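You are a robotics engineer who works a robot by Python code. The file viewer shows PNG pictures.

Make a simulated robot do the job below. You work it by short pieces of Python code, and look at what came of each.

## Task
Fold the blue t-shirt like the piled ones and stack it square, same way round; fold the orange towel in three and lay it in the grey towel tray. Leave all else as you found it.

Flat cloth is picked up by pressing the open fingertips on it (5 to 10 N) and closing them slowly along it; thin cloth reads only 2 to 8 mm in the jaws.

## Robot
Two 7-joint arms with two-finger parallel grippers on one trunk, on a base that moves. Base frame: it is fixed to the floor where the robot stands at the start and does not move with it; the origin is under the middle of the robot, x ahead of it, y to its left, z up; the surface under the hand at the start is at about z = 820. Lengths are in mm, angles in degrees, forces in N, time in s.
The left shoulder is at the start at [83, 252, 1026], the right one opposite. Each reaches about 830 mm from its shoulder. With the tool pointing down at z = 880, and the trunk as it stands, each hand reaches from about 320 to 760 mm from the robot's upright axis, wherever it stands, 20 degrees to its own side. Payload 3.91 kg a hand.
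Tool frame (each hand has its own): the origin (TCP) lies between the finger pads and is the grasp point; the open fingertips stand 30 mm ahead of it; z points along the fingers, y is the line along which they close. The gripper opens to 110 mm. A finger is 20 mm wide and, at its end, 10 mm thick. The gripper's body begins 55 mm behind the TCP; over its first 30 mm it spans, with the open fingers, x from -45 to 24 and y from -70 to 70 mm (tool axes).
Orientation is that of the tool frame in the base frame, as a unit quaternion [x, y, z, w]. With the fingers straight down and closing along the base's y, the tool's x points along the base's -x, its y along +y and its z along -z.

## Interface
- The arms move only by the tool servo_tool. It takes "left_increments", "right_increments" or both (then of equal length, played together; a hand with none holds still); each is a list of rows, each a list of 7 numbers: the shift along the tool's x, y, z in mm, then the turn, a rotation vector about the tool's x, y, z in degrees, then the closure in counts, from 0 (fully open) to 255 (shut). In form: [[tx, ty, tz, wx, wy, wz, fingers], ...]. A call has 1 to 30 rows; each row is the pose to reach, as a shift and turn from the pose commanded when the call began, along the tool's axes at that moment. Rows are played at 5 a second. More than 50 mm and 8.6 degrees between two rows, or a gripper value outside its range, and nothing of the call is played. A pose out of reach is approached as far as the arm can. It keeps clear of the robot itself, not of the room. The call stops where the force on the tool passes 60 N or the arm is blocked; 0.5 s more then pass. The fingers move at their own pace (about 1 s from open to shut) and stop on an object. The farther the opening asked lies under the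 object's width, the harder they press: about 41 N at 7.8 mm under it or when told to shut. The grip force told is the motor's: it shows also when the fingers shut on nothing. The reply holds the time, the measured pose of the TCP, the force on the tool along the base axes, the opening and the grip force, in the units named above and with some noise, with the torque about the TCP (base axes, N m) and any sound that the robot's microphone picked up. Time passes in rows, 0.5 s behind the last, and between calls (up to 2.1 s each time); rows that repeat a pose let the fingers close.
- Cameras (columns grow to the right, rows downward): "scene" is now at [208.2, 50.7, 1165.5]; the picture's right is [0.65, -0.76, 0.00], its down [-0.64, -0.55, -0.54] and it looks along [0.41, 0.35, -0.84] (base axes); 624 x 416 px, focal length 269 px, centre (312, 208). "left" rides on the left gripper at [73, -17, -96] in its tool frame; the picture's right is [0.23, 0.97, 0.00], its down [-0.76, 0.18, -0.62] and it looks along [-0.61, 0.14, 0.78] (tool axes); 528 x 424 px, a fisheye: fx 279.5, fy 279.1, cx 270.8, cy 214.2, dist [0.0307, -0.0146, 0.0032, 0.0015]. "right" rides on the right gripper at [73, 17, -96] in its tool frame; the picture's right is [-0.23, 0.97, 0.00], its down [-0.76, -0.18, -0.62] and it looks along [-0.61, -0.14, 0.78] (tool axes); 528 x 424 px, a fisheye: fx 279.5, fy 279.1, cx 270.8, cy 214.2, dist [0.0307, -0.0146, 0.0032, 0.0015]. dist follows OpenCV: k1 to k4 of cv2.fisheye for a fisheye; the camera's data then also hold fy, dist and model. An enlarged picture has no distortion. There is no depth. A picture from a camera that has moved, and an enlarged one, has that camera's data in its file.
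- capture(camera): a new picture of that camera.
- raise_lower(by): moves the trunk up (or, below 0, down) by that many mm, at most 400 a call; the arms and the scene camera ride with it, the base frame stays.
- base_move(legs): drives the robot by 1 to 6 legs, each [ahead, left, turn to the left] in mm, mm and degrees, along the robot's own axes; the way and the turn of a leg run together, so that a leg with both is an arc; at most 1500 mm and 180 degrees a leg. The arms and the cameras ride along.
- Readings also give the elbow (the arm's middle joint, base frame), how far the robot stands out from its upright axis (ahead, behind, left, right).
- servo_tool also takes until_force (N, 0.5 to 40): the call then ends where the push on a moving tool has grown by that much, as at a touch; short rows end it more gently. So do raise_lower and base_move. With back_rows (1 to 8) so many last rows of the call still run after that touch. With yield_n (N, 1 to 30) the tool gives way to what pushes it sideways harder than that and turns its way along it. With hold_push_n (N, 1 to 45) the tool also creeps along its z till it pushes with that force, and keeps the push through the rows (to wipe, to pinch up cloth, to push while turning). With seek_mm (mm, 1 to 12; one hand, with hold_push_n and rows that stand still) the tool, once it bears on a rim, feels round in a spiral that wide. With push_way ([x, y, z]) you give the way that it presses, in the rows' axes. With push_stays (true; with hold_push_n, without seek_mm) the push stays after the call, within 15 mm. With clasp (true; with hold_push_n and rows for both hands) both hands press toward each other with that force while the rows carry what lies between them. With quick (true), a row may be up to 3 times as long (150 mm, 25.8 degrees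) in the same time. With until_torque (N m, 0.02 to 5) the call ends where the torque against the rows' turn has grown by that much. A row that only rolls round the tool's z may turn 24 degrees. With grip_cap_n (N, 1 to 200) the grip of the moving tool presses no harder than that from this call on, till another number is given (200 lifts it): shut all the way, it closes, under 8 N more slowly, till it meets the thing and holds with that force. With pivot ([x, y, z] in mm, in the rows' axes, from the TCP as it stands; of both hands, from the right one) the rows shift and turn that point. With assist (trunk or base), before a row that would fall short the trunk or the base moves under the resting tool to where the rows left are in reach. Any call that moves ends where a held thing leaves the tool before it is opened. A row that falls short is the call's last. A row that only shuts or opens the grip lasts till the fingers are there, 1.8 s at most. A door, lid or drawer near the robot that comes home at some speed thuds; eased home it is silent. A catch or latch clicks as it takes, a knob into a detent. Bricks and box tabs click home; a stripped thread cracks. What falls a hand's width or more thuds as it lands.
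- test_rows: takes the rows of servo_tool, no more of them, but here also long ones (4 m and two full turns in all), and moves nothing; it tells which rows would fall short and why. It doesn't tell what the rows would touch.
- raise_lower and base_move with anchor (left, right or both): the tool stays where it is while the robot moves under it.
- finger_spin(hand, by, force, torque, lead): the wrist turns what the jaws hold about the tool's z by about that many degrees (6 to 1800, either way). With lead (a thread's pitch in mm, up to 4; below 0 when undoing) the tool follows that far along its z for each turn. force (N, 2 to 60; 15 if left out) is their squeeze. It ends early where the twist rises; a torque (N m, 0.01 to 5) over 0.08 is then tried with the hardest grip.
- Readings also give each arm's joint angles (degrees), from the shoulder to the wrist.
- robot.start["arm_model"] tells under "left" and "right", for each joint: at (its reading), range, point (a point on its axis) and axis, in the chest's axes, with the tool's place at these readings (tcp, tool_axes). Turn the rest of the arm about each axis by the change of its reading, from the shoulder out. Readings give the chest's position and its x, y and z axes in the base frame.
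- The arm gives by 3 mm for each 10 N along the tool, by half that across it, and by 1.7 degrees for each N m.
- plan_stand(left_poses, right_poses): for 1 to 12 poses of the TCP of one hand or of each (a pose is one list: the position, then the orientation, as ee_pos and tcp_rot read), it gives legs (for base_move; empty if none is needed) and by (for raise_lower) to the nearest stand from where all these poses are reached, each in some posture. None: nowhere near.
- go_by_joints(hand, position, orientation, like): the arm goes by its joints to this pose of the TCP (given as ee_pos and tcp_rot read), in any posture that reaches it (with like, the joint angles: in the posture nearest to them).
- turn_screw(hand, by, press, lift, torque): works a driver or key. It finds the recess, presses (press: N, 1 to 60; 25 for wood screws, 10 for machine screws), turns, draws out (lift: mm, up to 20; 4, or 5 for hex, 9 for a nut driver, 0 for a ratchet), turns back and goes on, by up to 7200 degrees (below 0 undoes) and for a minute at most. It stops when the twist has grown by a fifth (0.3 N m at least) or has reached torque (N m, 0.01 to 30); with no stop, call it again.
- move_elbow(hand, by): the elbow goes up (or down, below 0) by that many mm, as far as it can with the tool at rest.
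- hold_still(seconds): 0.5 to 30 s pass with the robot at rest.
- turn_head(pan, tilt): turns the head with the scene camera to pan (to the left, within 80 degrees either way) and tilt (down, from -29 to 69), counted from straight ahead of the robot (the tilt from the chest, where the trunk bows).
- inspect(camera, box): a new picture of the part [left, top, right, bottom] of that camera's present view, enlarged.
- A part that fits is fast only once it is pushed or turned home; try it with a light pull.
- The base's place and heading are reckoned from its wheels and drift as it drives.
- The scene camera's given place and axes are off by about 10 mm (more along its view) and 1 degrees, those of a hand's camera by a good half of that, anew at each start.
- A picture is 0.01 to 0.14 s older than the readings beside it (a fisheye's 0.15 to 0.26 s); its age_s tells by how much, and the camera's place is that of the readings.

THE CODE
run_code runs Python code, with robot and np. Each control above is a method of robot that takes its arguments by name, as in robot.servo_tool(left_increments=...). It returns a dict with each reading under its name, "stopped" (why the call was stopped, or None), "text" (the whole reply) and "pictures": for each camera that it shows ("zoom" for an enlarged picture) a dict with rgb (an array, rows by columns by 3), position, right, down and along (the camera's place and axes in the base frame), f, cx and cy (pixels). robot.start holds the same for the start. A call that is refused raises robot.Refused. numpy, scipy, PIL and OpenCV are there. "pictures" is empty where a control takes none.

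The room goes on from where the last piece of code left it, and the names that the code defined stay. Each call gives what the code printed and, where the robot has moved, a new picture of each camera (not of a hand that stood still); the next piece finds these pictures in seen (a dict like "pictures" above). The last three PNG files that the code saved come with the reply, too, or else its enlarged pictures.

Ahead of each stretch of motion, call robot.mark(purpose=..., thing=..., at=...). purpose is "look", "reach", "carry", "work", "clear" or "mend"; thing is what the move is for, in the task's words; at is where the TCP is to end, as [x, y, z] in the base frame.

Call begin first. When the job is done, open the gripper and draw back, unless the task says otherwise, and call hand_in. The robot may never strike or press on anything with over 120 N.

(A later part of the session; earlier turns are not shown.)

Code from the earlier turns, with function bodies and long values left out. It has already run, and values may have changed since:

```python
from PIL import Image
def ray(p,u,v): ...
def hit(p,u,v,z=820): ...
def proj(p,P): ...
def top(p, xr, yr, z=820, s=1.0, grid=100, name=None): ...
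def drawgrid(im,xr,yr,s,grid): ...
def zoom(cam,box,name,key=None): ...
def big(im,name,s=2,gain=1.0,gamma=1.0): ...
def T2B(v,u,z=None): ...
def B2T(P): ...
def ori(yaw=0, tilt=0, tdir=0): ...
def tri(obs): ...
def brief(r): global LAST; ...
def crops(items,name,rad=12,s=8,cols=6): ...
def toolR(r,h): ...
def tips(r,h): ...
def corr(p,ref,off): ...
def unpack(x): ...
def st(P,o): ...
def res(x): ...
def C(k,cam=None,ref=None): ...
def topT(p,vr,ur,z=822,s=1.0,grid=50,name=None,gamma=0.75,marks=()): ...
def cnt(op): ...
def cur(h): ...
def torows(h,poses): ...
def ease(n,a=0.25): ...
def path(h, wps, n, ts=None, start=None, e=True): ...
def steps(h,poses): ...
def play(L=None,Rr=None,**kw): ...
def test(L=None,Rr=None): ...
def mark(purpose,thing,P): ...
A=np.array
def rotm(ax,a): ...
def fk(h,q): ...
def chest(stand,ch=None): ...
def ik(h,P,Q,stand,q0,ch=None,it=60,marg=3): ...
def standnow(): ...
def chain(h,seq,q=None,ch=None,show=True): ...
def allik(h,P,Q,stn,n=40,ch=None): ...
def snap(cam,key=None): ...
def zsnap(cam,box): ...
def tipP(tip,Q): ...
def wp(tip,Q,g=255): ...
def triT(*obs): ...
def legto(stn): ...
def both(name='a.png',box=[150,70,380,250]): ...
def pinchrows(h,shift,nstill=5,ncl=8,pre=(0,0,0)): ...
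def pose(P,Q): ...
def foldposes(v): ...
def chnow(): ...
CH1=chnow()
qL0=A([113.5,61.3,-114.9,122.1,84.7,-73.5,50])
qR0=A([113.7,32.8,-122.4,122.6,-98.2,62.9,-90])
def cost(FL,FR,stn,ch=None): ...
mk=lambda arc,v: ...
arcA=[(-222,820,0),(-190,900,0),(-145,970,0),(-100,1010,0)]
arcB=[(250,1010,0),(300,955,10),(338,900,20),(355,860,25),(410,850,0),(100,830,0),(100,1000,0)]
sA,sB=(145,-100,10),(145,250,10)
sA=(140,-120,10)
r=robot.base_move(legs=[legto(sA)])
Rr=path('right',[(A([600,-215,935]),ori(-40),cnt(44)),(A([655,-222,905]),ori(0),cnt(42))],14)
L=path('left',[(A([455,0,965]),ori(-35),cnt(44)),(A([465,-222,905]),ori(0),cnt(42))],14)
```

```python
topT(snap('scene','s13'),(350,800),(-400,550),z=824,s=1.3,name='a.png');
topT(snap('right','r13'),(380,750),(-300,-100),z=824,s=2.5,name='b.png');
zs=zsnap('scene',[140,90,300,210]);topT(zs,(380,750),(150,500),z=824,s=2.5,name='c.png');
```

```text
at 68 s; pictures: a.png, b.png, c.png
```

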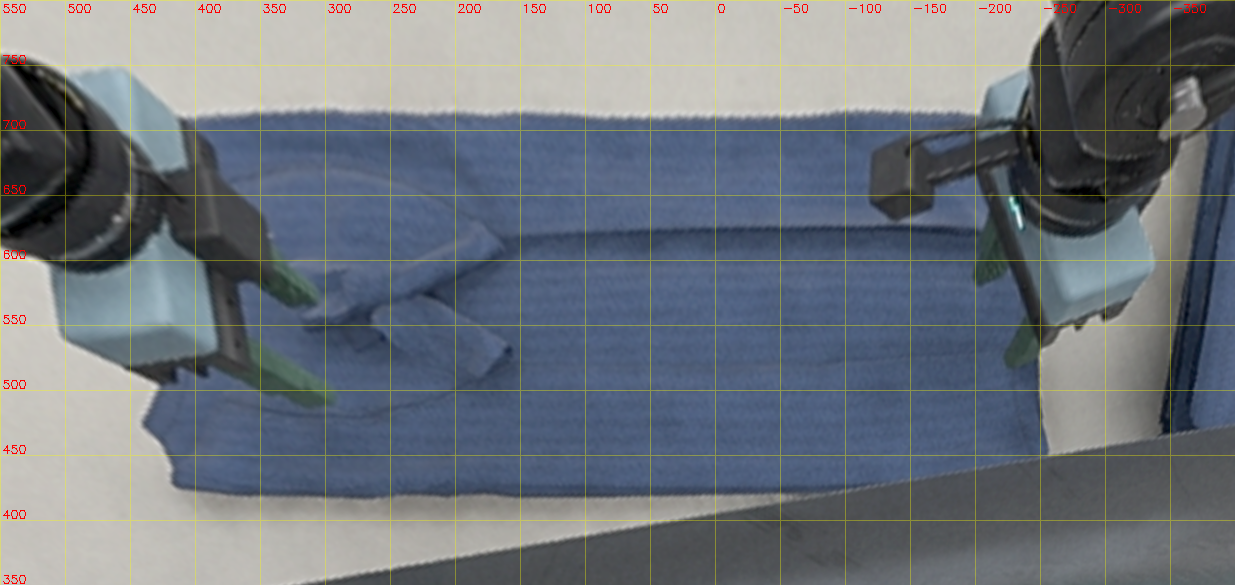

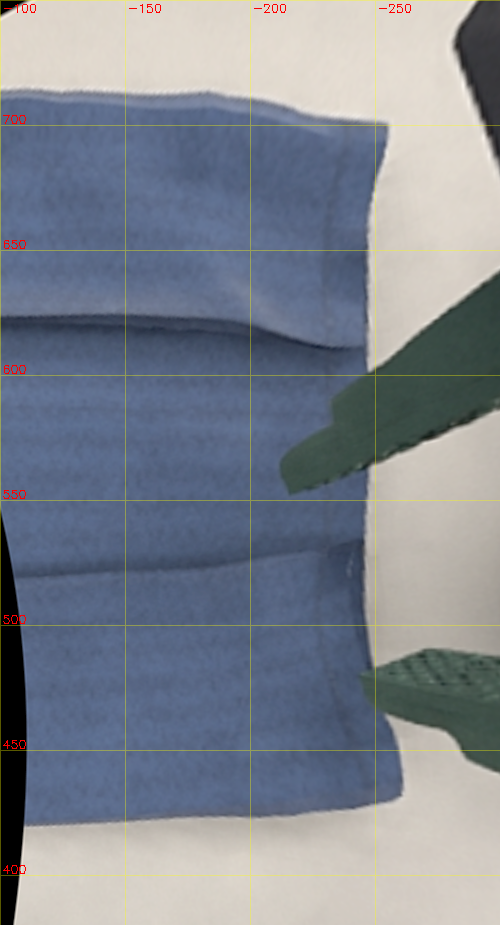

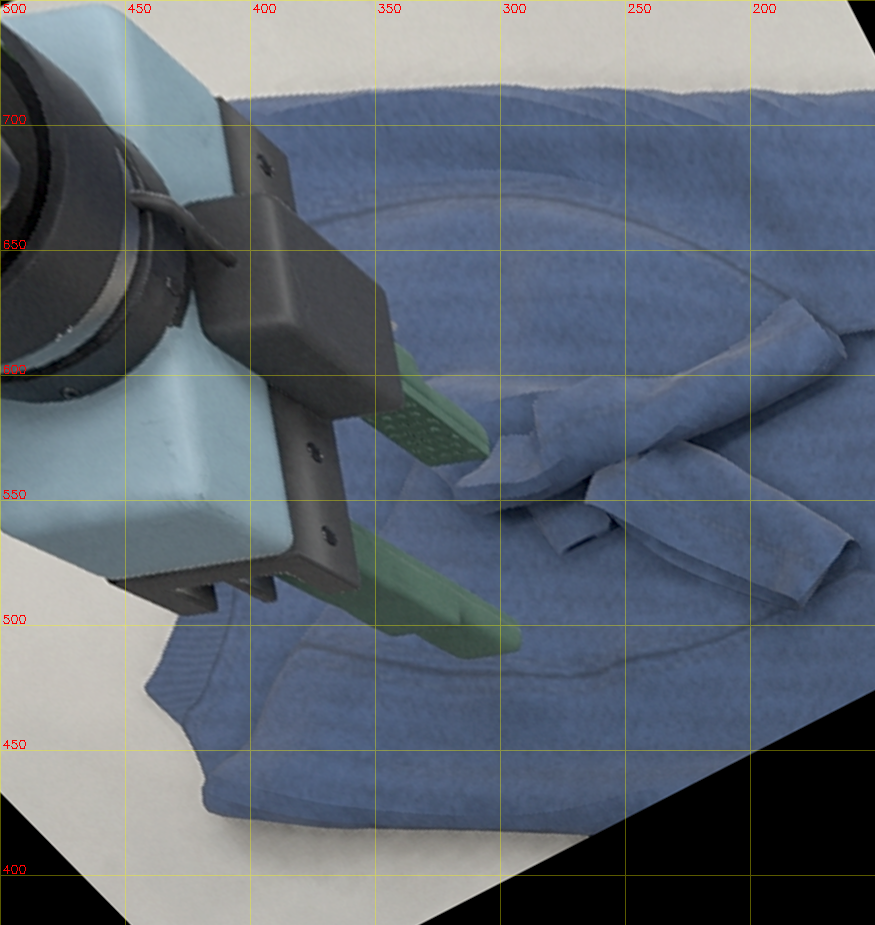

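```python
g=cnt(46)
Rr=path('right',[(A([610,-210,930]),ori(-35),g),(A([657,-216,895]),ori(-3),g),(A([660,-216,862]),ori(0),g)],18,ts=[.42,.8,1])
L=path('left',[(A([462,-20,955]),ori(-35),g),(A([468,-205,900]),ori(-3),g),(A([468,-216,862]),ori(0),g)],18,ts=[.42,.8,1])
print(steps('left',L),steps('right',Rr));test(L,Rr)
mark('reach','blue t-shirt, hem',Rr[-1][0])
r=play(L,Rr);both()
```

```text
[43.4  7.3] [15.6  5.8]
every row is in reach
t 72.0 stop None base [175.1, -80.5, 26.0] chest [183.2, -76.1, 1236.0]
  left T [ 467.7 -216.1  862.3] F [0.0, 0.5, 0.0] open 47.3 grip 0.1 q [89.9, -13.3, -108.4, 84.5, 77.0, -74.2, 91.6]
  right T [ 659.2 -216.2  861.7] F [0.0, 0.7, -0.5] open 47.5 grip 0.0 q [103.9, 28.6, -121.7, 88.4, -89.3, 58.2, -110.3]
   ["left joints allow a turn about the tool's z of: [260.0, -80.0]", "right joints allow a turn about the tool's z of: [280.0, -60.0]"]
at 72 s; pictures: scene, right, left, a.png
```

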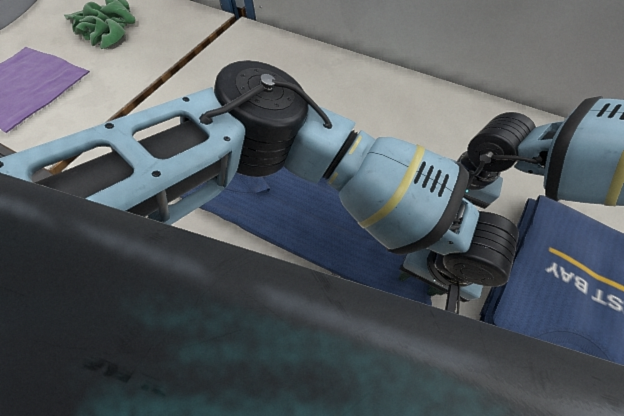

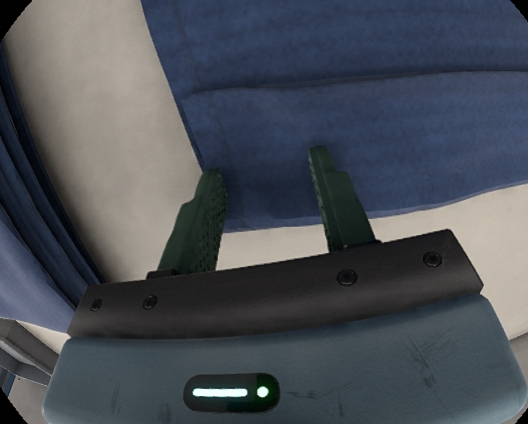

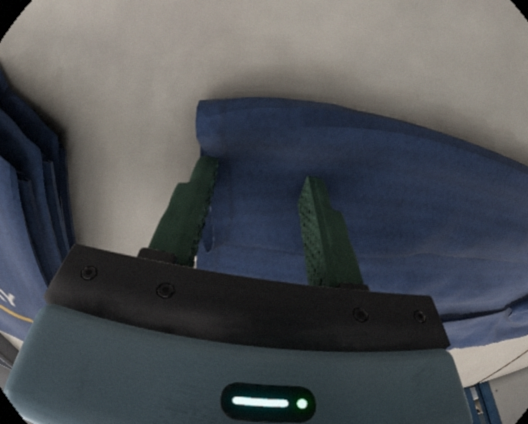

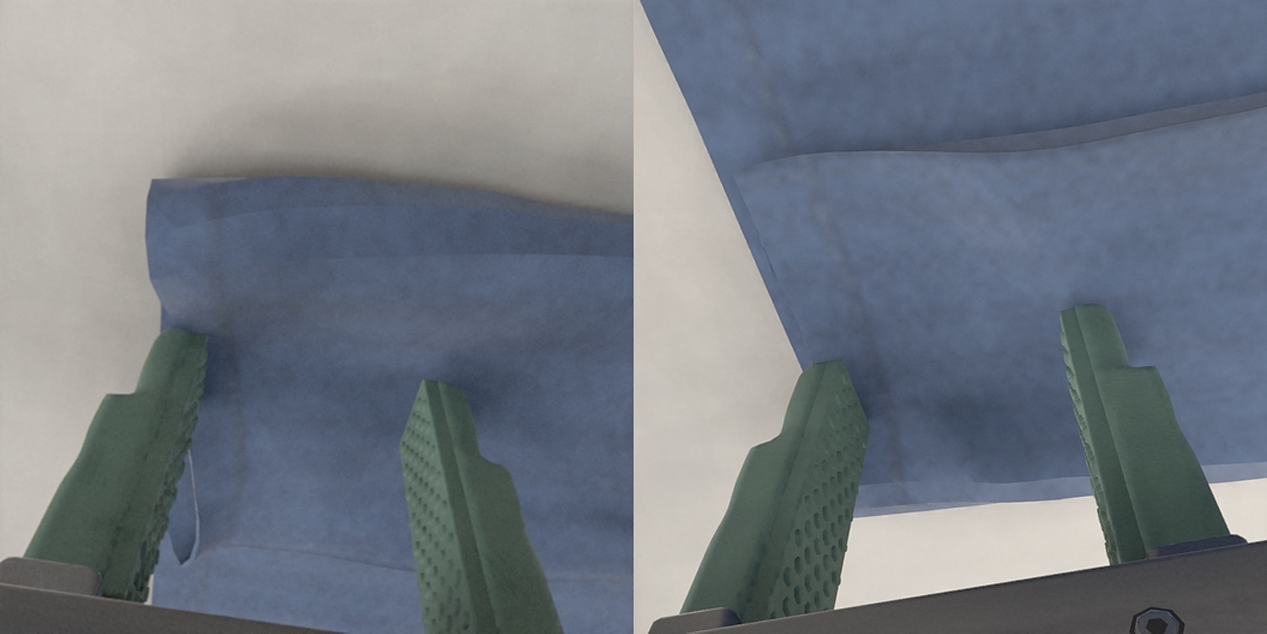

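```python
mark('reach','blue t-shirt, hem',A([660,-194,853]))
r=play(pinchrows('left',[0,20,0],nstill=6,pre=(0,2,0)),pinchrows('right',[0,20,0],nstill=6,pre=(0,1,0)),hold_push_n=8)
both()
```

```text
t 75.3 stop None base [175.1, -80.5, 26.0] chest [182.3, -76.4, 1236.0]
  left T [ 467.2 -195.6  854.1] F [0.1, -2.0, 7.2] open 8.0 grip 16.0 q [89.4, -9.7, -109.1, 87.8, 75.5, -73.3, 92.0]
  right T [ 659.6 -195.8  854.5] F [1.1, -2.2, 8.0] open 8.6 grip 17.4 q [102.5, 25.2, -121.0, 85.7, -89.7, 58.4, -108.9]
   ["left joints allow a turn about the tool's z of: [260.0, -100.0]", "right joints allow a turn about the tool's z of: [280.0, -60.0]"]
at 75 s; pictures: scene, right, left, a.png
```

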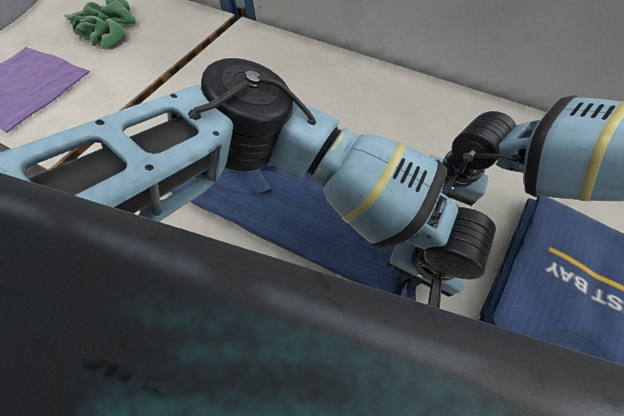

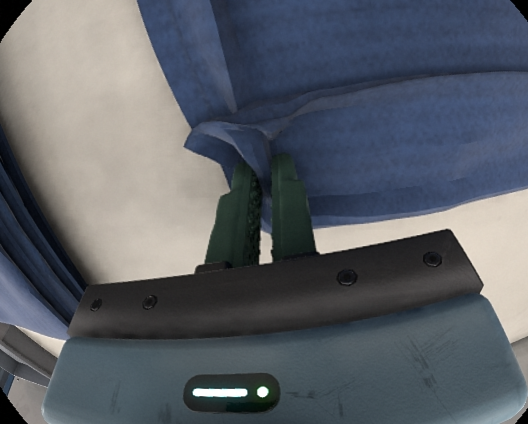

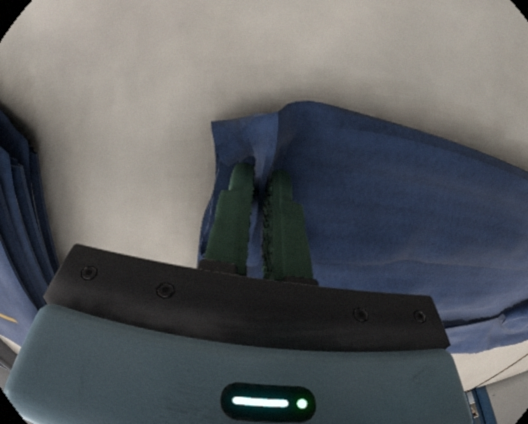

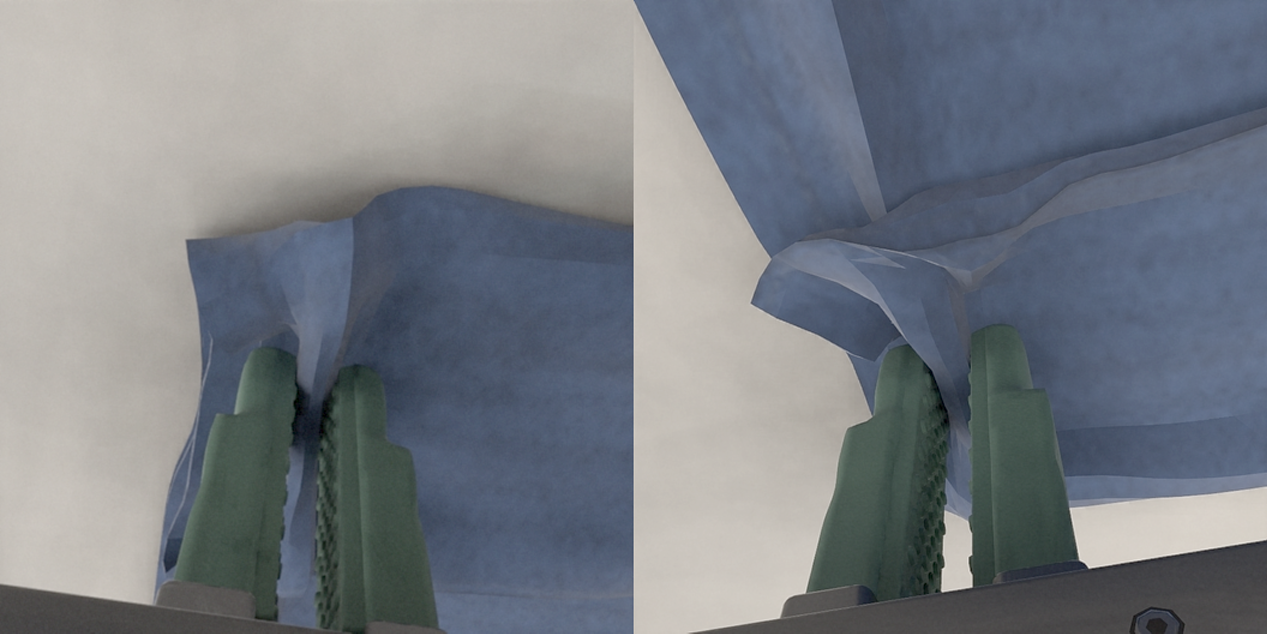

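```python
L=path('left',[wp([467,-180,865],ori(0)),wp([467,-145,925],ori(0)),wp([467,-95,975],ori(0))],9)
Rr=path('right',[wp([660,-180,865],ori(0)),wp([660,-145,925],ori(0)),wp([660,-95,975],ori(0))],9)
print(steps('left',L),steps('right',Rr));test(L,Rr)
mark('work','blue t-shirt, half fold',Rr[-1][0])
r=play(L,Rr)
```

```text
[25.5  0.1] [25.5  0.2]
every row is in reach
t 77.5 stop None base [175.1, -80.5, 26.0] chest [183.4, -75.8, 1235.4]
  left T [ 467.   -93.8 1002.6] F [-0.3, 0.5, -0.5] open 8.0 grip 15.9 q [104.6, 9.8, -96.9, 112.8, 87.4, -83.7, 92.9]
  right T [ 660.1  -94.6 1002.4] F [0.0, 0.0, -0.5] open 8.4 grip 16.9 q [114.3, 15.0, -111.5, 82.1, -76.9, 72.8, -107.0]
   ["left joints allow a turn about the tool's z of: [260.0, -80.0]", "right joints allow a turn about the tool's z of: [290.0, -60.0]"]
at 78 s; pictures: scene, right, left
```

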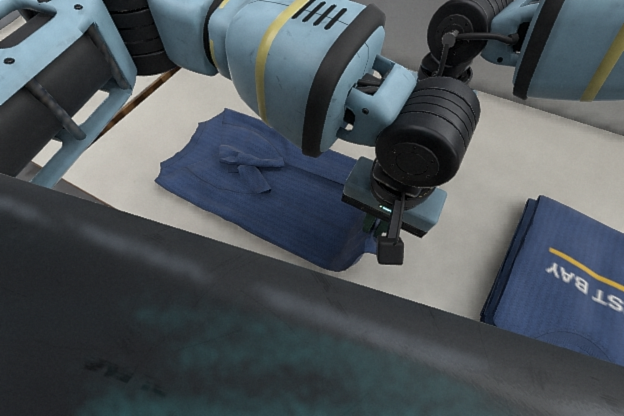

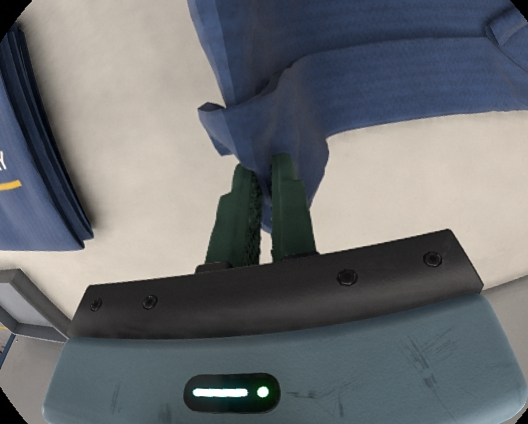

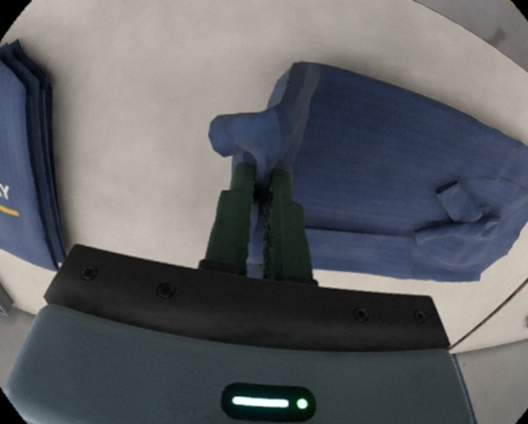

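```python
s=standnow();sB=(s[0],s[1]+350,s[2])
mark('work','blue t-shirt, half fold',A([660,255,1002]))
r=robot.base_move(legs=[legto(sB)]);brief(r);print(standnow())
topT(snap('scene','s14'),(350,800),(-100,550),z=824,s=1.6,name='a.png');
```

```text
t 81.3 stop None base [83.0, 253.0, 26.4] chest [87.7, 254.4, 1235.4]
  left T [ 467.1  249.3 1002.2] F [-0.6, 0.2, -0.3] open 8.0 grip 15.7 q [104.5, 9.7, -96.9, 112.7, 87.4, -83.7, 93.0]
  right T [ 660.8  248.4 1001.9] F [0.0, 0.6, -1.1] open 8.2 grip 17.1 q [114.3, 15.0, -111.5, 82.1, -77.0, 72.8, -107.0]
(np.float64(150.28912573911128), np.float64(219.79804067501058), np.float64(10.2))
at 81 s; pictures: scene, right, left, a.png
```

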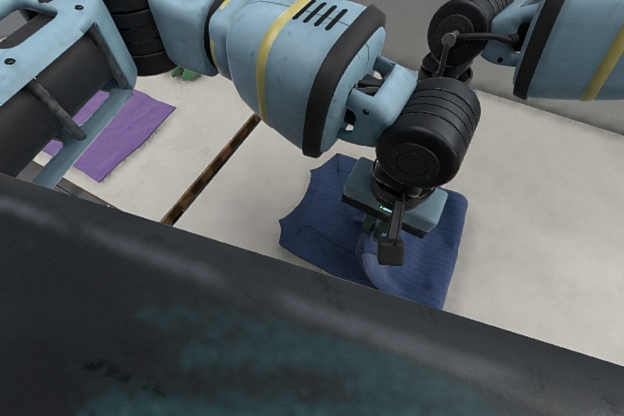

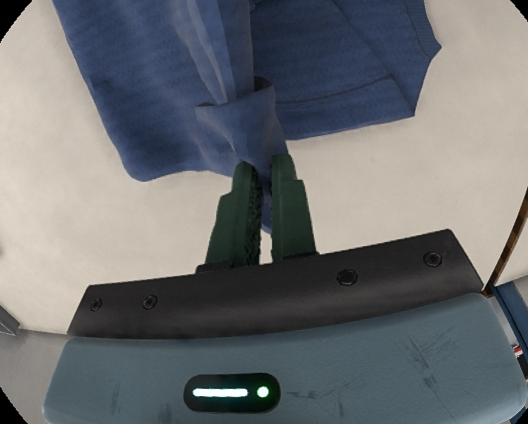

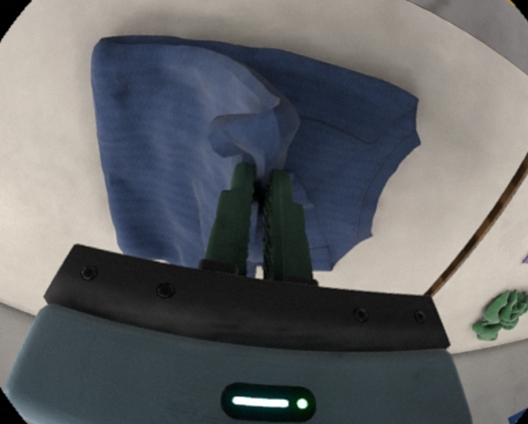

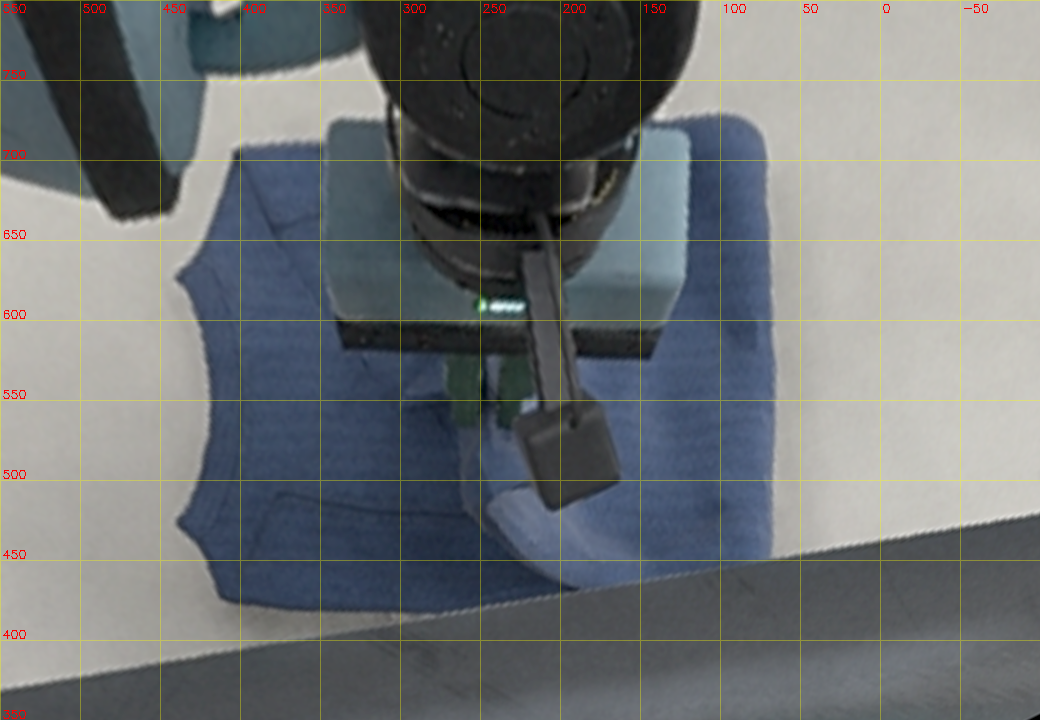

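```python
for tl in (25,15,8,0):
    mkp=lambda h,v:path(h,[wp([v,298,940],ori(0,tl*.4,-90)),wp([v,333,895],ori(0,tl*.8,-90)),wp([v,346,858],ori(0,tl,-90))],9)
    L,Rr=mkp('left',466),mkp('right',658)
    print(tl,steps('left',L),steps('right',Rr));test(L,Rr)
test(None,[(A([658,346,888]),ori(0),255),(A([658,385,875]),ori(0),255),(A([658,385,875]),ori(0,10,90),255),(A([658,410,875]),ori(0,15,90),255)])
```

```text
25 [23.1  3.7] [23.2  3.7]
right hand would fall short: row 7, 8, 9 (row 7: the arm would meet the robot's body; short by 22.0 mm and 3.0 degrees; the last pose is in reach with the trunk moved by -100.0 mm; with assist the robot looks for a place from which the rows are in reach)
15 [22.5  2.2] [22.6  2.3]
right hand would fall short: row 8, 9 (row 8: the arm would meet the robot's body; short by 5.0 mm and 0.0 degrees; the last pose is in reach with the trunk moved by -100.0 mm; with assist the robot looks for a place from which the rows are in reach)
8 [22.1  1.2] [22.1  1.3]
every row is in reach
0 [21.7  0.1] [21.7  0.2]
every row is in reach
every row is in reach
at 82 s; pictures: scene
```

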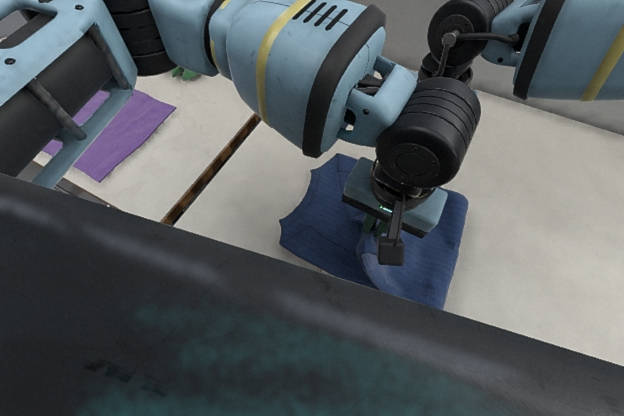

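```python
print(cur('left')[0], cur('right')[0])
tl=6
mkp=lambda h,v:path(h,[wp([v,298,940],ori(0,tl*.4,-90)),wp([v,333,895],ori(0,tl*.8,-90)),wp([v,346,856],ori(0,tl,-90))],9)
L,Rr=mkp('left',466),mkp('right',659)
mark('work','blue t-shirt, half fold',Rr[-1][0])
r=play(L,Rr)
topT(snap('scene','s15'),(350,800),(-100,550),z=830,s=1.6,name='a.png');
both('b.png',[100,20,430,250])
```

```text
[ 467.1  249.3 1002.2] [ 660.8  248.4 1001.9]
t 83.9 stop None base [83.0, 253.3, 26.4] chest [87.5, 255.3, 1235.4]
  left T [465.7 349.9 885.6] F [0.2, -0.7, -0.2] open 8.0 grip 16.3 q [92.8, 29.1, -106.5, 117.6, 70.8, -69.8, 82.7]
  right T [658.5 349.2 885.4] F [0.6, 0.4, -0.2] open 8.2 grip 16.9 q [98.2, -10.2, -115.2, 47.6, -80.3, 73.4, -112.3]
   ["left joints allow a turn about the tool's z of: [260.0, -120.0]", "right joints allow a turn about the tool's z of: [290.0, -60.0]"]
at 84 s; pictures: scene, right, left, a.png, b.png
```

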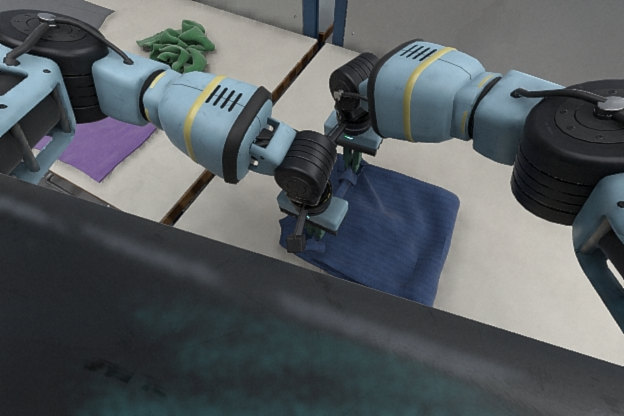

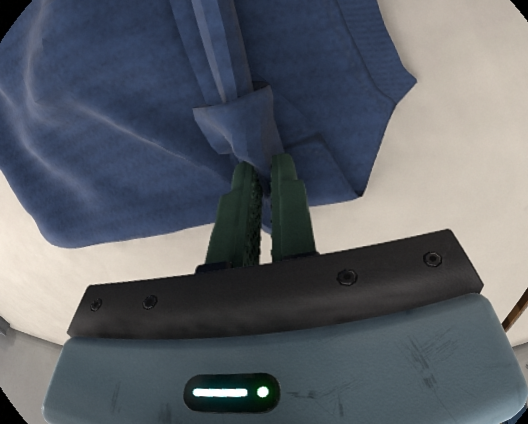

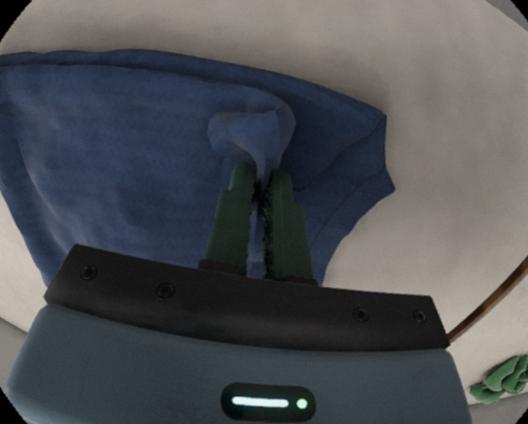

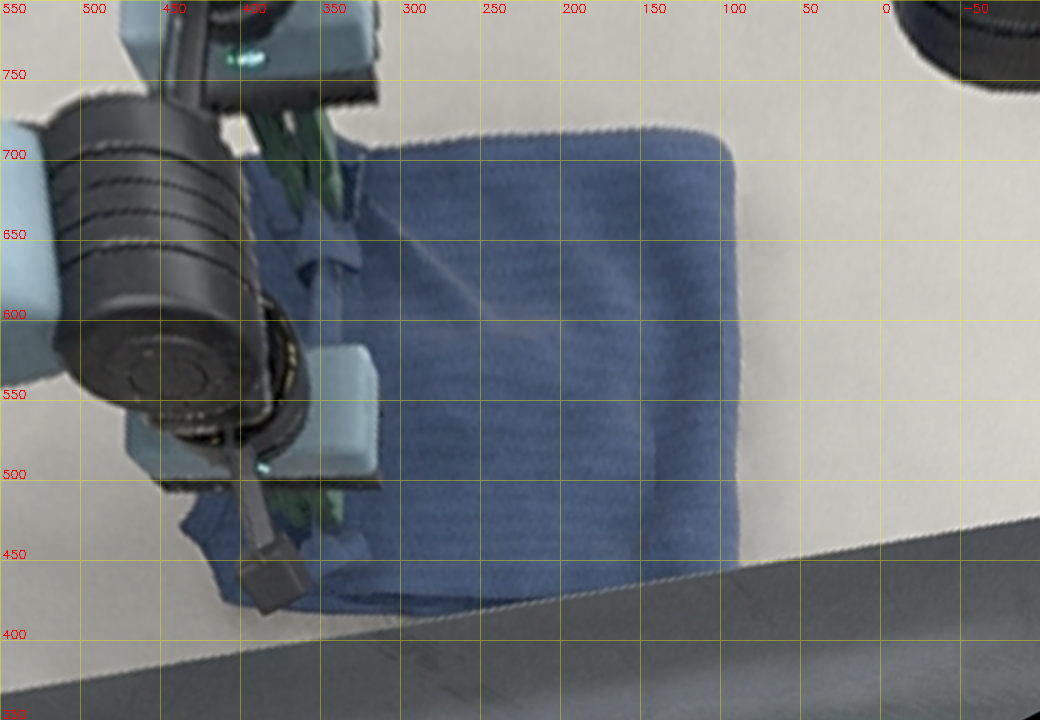

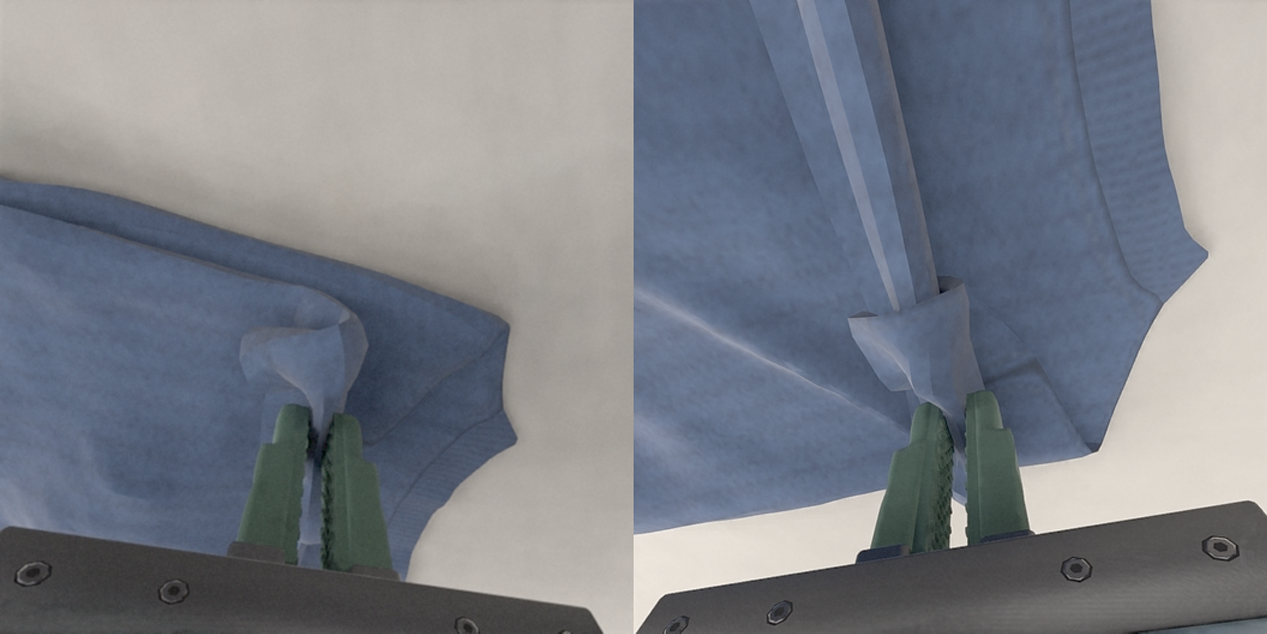

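```python
g=cnt(58)
def rel(h,v):
    return path(h,[(A([v,345,879]),ori(0,0),g),(A([v,375,876]),ori(0,8,90),g),(A([v,410,875]),ori(0,14,90),g),(A([v,400,935]),ori(0,14,90),g)],16,ts=[.27,.5,.76,1],e=False)
L,Rr=rel('left',466),rel('right',658)
print(steps('left',L),steps('right',Rr));test(L,Rr)
mark('clear','blue t-shirt',Rr[-1][0])
r=play(L,Rr)
topT(snap('left','l16'),(350,800),(0,550),z=830,s=1.8,name='a.png');
topT(snap('right','r16'),(350,800),(0,550),z=830,s=1.8,name='b.png');
```

```text
[23.6  2.2] [23.6  2.2]
every row is in reach
t 87.8 stop None base [83.0, 253.3, 26.4] chest [87.2, 255.2, 1235.7]
  left T [465.3 400.6 934.9] F [-0.9, 1.1, -0.8] open 57.6 grip 0.0 q [102.8, 26.3, -109.4, 120.3, 77.3, -87.0, 85.7]
  right T [658.  400.9 934.4] F [-0.1, 0.0, -0.2] open 57.8 grip 0.0 q [101.0, -4.7, -107.8, 56.5, -77.9, 60.8, -111.3]
   ["left joints allow a turn about the tool's z of: [260.0, -90.0]", "right joints allow a turn about the tool's z of: [290.0, -60.0]"]
at 88 s; pictures: scene, right, left, a.png, b.png
```

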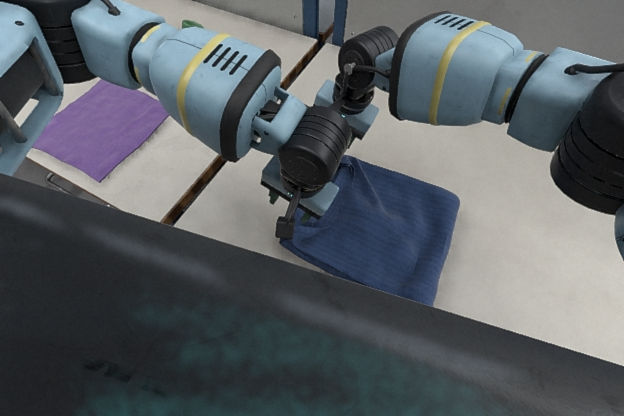

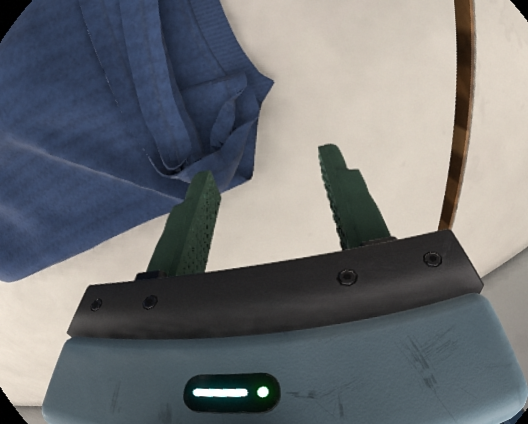

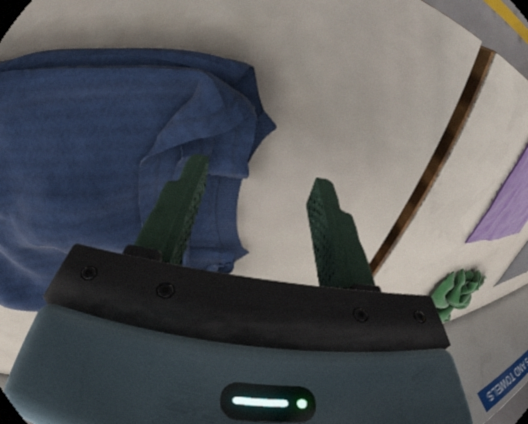

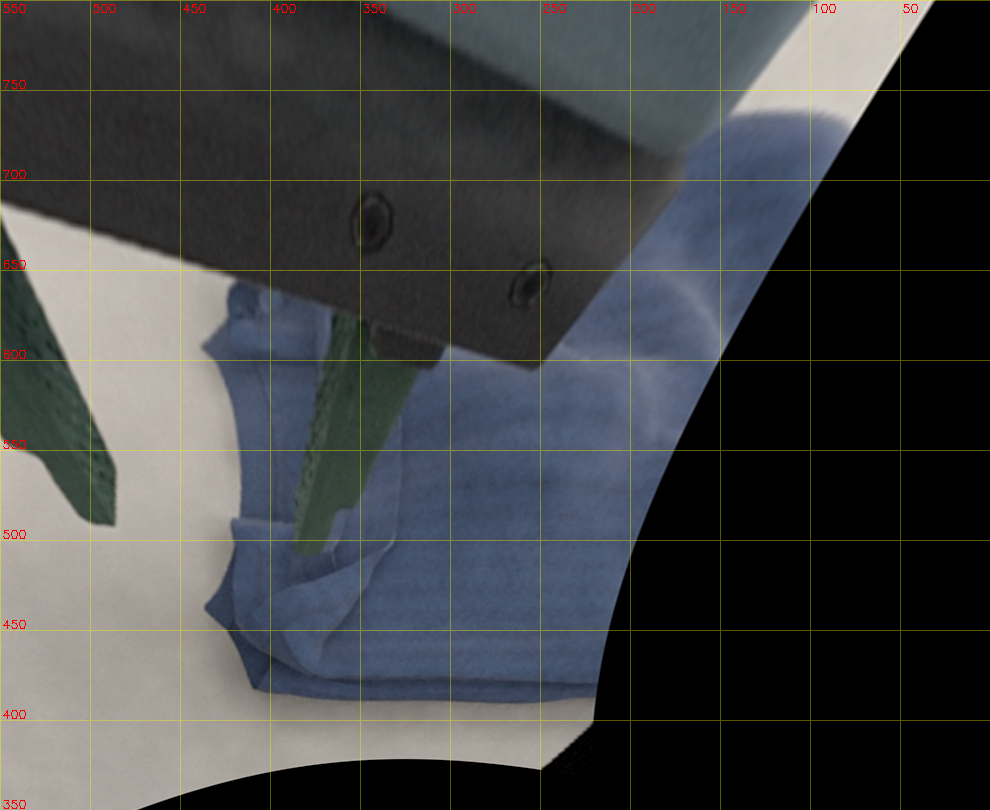

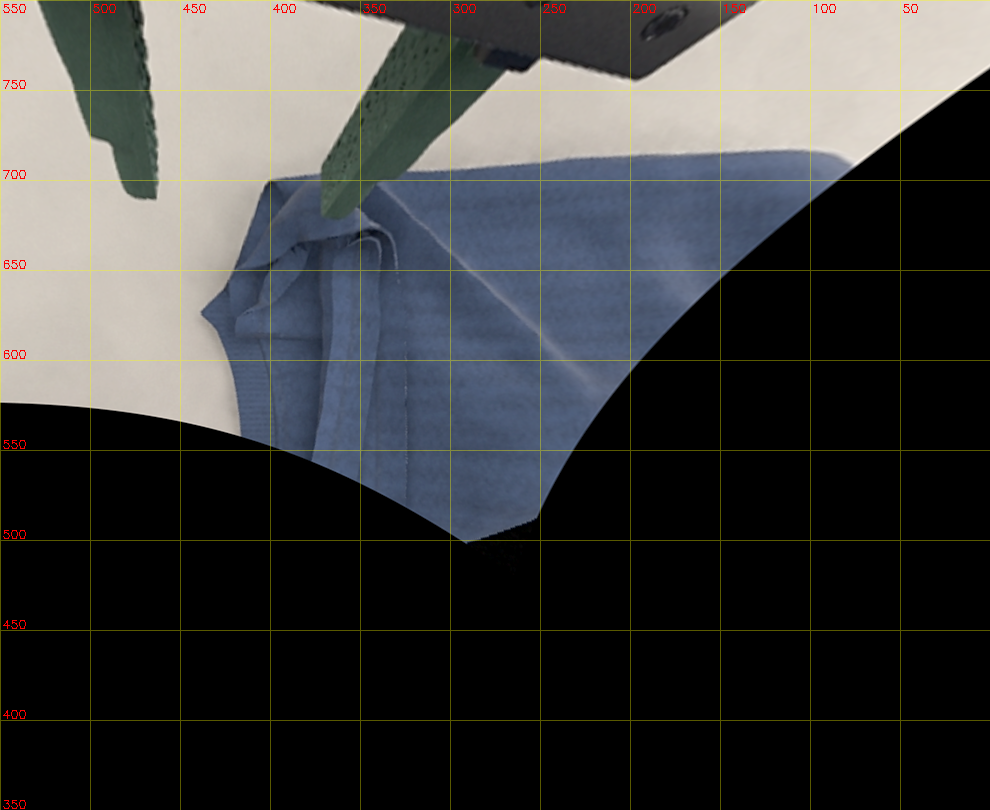

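```python
g=cnt(48)
L=path('left',[(A([463,200,935]),ori(0),g),(A([462,109,905]),ori(0),g)],11)
Rr=path('right',[(A([665,200,935]),ori(0),g),(A([668,109,905]),ori(0),g)],11)
print(steps('left',L),steps('right',Rr));test(L,Rr)
mark('reach','blue t-shirt, fold end',Rr[-1][0])
r=play(L,Rr)
zl=zsnap('left',[120,20,400,250]);zr=zsnap('right',[120,20,400,250])
big(np.hstack([zl['rgb'],zr['rgb']]),'a.png',1.2,1,.6)
a=topT(snap('left','l17'),(380,750),(40,260),z=835,s=2.5,grid=20);b=topT(snap('right','r17'),(380,750),(40,260),z=835,s=2.5,grid=20)
Image.fromarray(np.hstack([a,b])).save('b.png')
```

```text
[33.5  2.3] [33.5  2.3]
every row is in reach
t 90.9 stop None base [83.0, 253.3, 26.4] chest [87.3, 255.5, 1235.5]
  left T [464.1 108.8 903.6] F [0.0, 0.0, 0.0] open 48.5 grip 0.1 q [91.1, -15.3, -102.5, 84.9, 78.1, -80.3, 92.9]
  right T [668.8 108.9 904.9] F [0.5, 0.3, -0.5] open 47.7 grip 0.1 q [108.6, 33.0, -120.1, 91.6, -86.6, 62.1, -113.2]
   ["left joints allow a turn about the tool's z of: [260.0, -80.0]", "right joints allow a turn about the tool's z of: [290.0, -50.0]"]
at 91 s; pictures: scene, right, left, a.png, b.png
```

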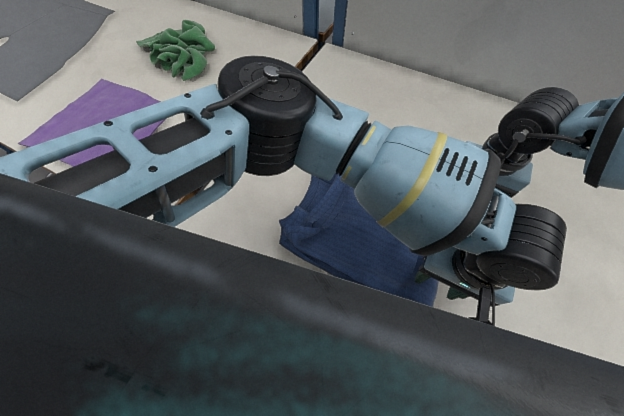

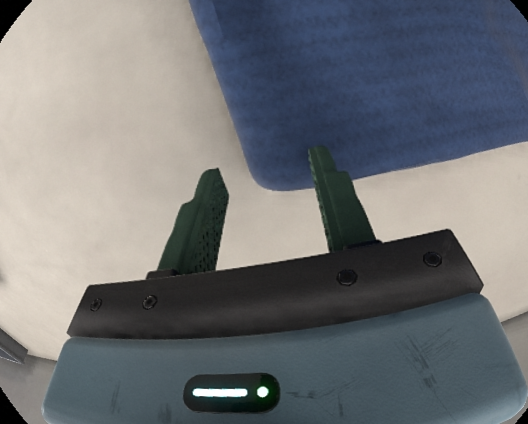

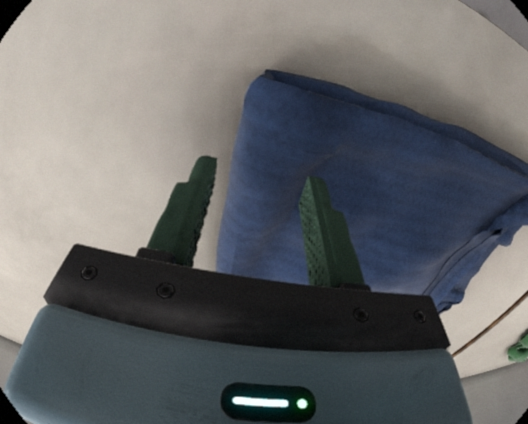

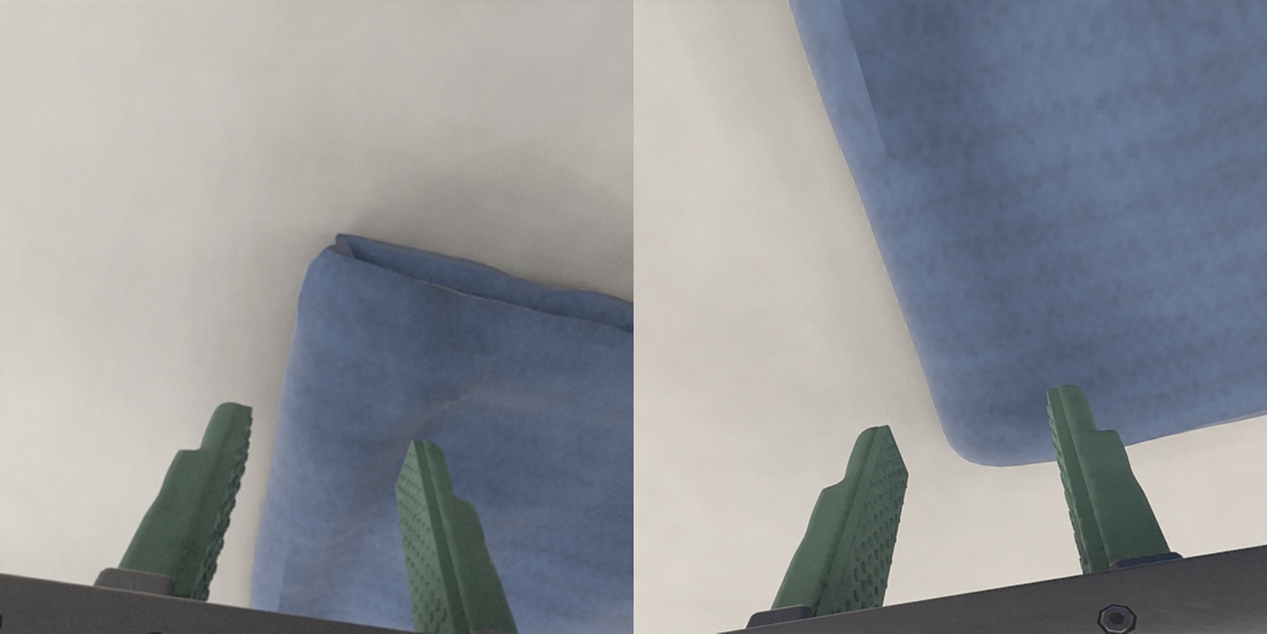

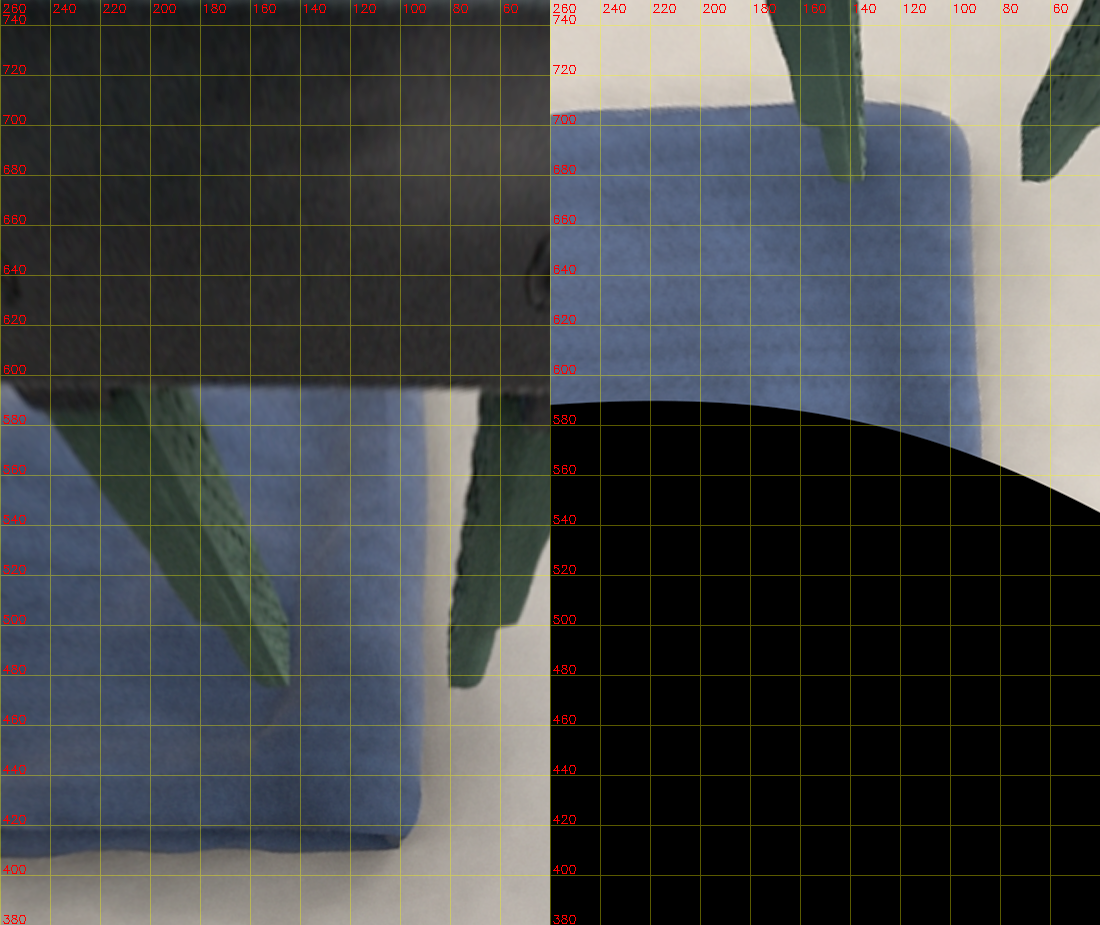

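```python
L=path('left',[(A([462,109,866]),ori(0),g)],4)
Rr=path('right',[(A([660,109.5,866]),ori(0),g)],4)
mark('reach','blue t-shirt, fold end',A([660,124,857]))
r=play(L,Rr)
r=play(pinchrows('left',[0,15,0],nstill=6),pinchrows('right',[0,15,0],nstill=6),hold_push_n=7)
both()
```

```text
t 92.1 stop None base [83.0, 253.3, 26.4] chest [87.4, 255.3, 1235.5]
  left T [462.7 109.1 865.8] F [-0.6, 0.0, 0.3] open 48.5 grip 0.0 q [87.3, -15.7, -105.7, 82.2, 74.7, -77.4, 91.9]
  right T [660.8 109.1 866.2] F [0.6, 0.5, 0.0] open 47.7 grip 0.1 q [104.5, 31.8, -121.2, 90.2, -89.9, 58.8, -111.7]
   ["left joints allow a turn about the tool's z of: [130.0, -90.0]", "right joints allow a turn about the tool's z of: [280.0, -60.0]"]
t 95.5 stop None base [83.0, 253.3, 26.4] chest [86.7, 255.0, 1235.5]
  left T [461.6 122.6 858.1] F [0.9, -1.4, 4.9] open 8.7 grip 12.4 q [86.8, -13.4, -106.4, 84.3, 73.5, -76.8, 92.2]
  right T [660.  123.7 857.4] F [0.3, -2.4, 7.3] open 7.8 grip 12.7 q [103.0, 29.5, -120.8, 88.5, -90.6, 58.4, -110.7]
   ["left joints allow a turn about the tool's z of: [260.0, -100.0]", "right joints allow a turn about the tool's z of: [280.0, -60.0]"]
at 96 s; pictures: scene, right, left, a.png
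```

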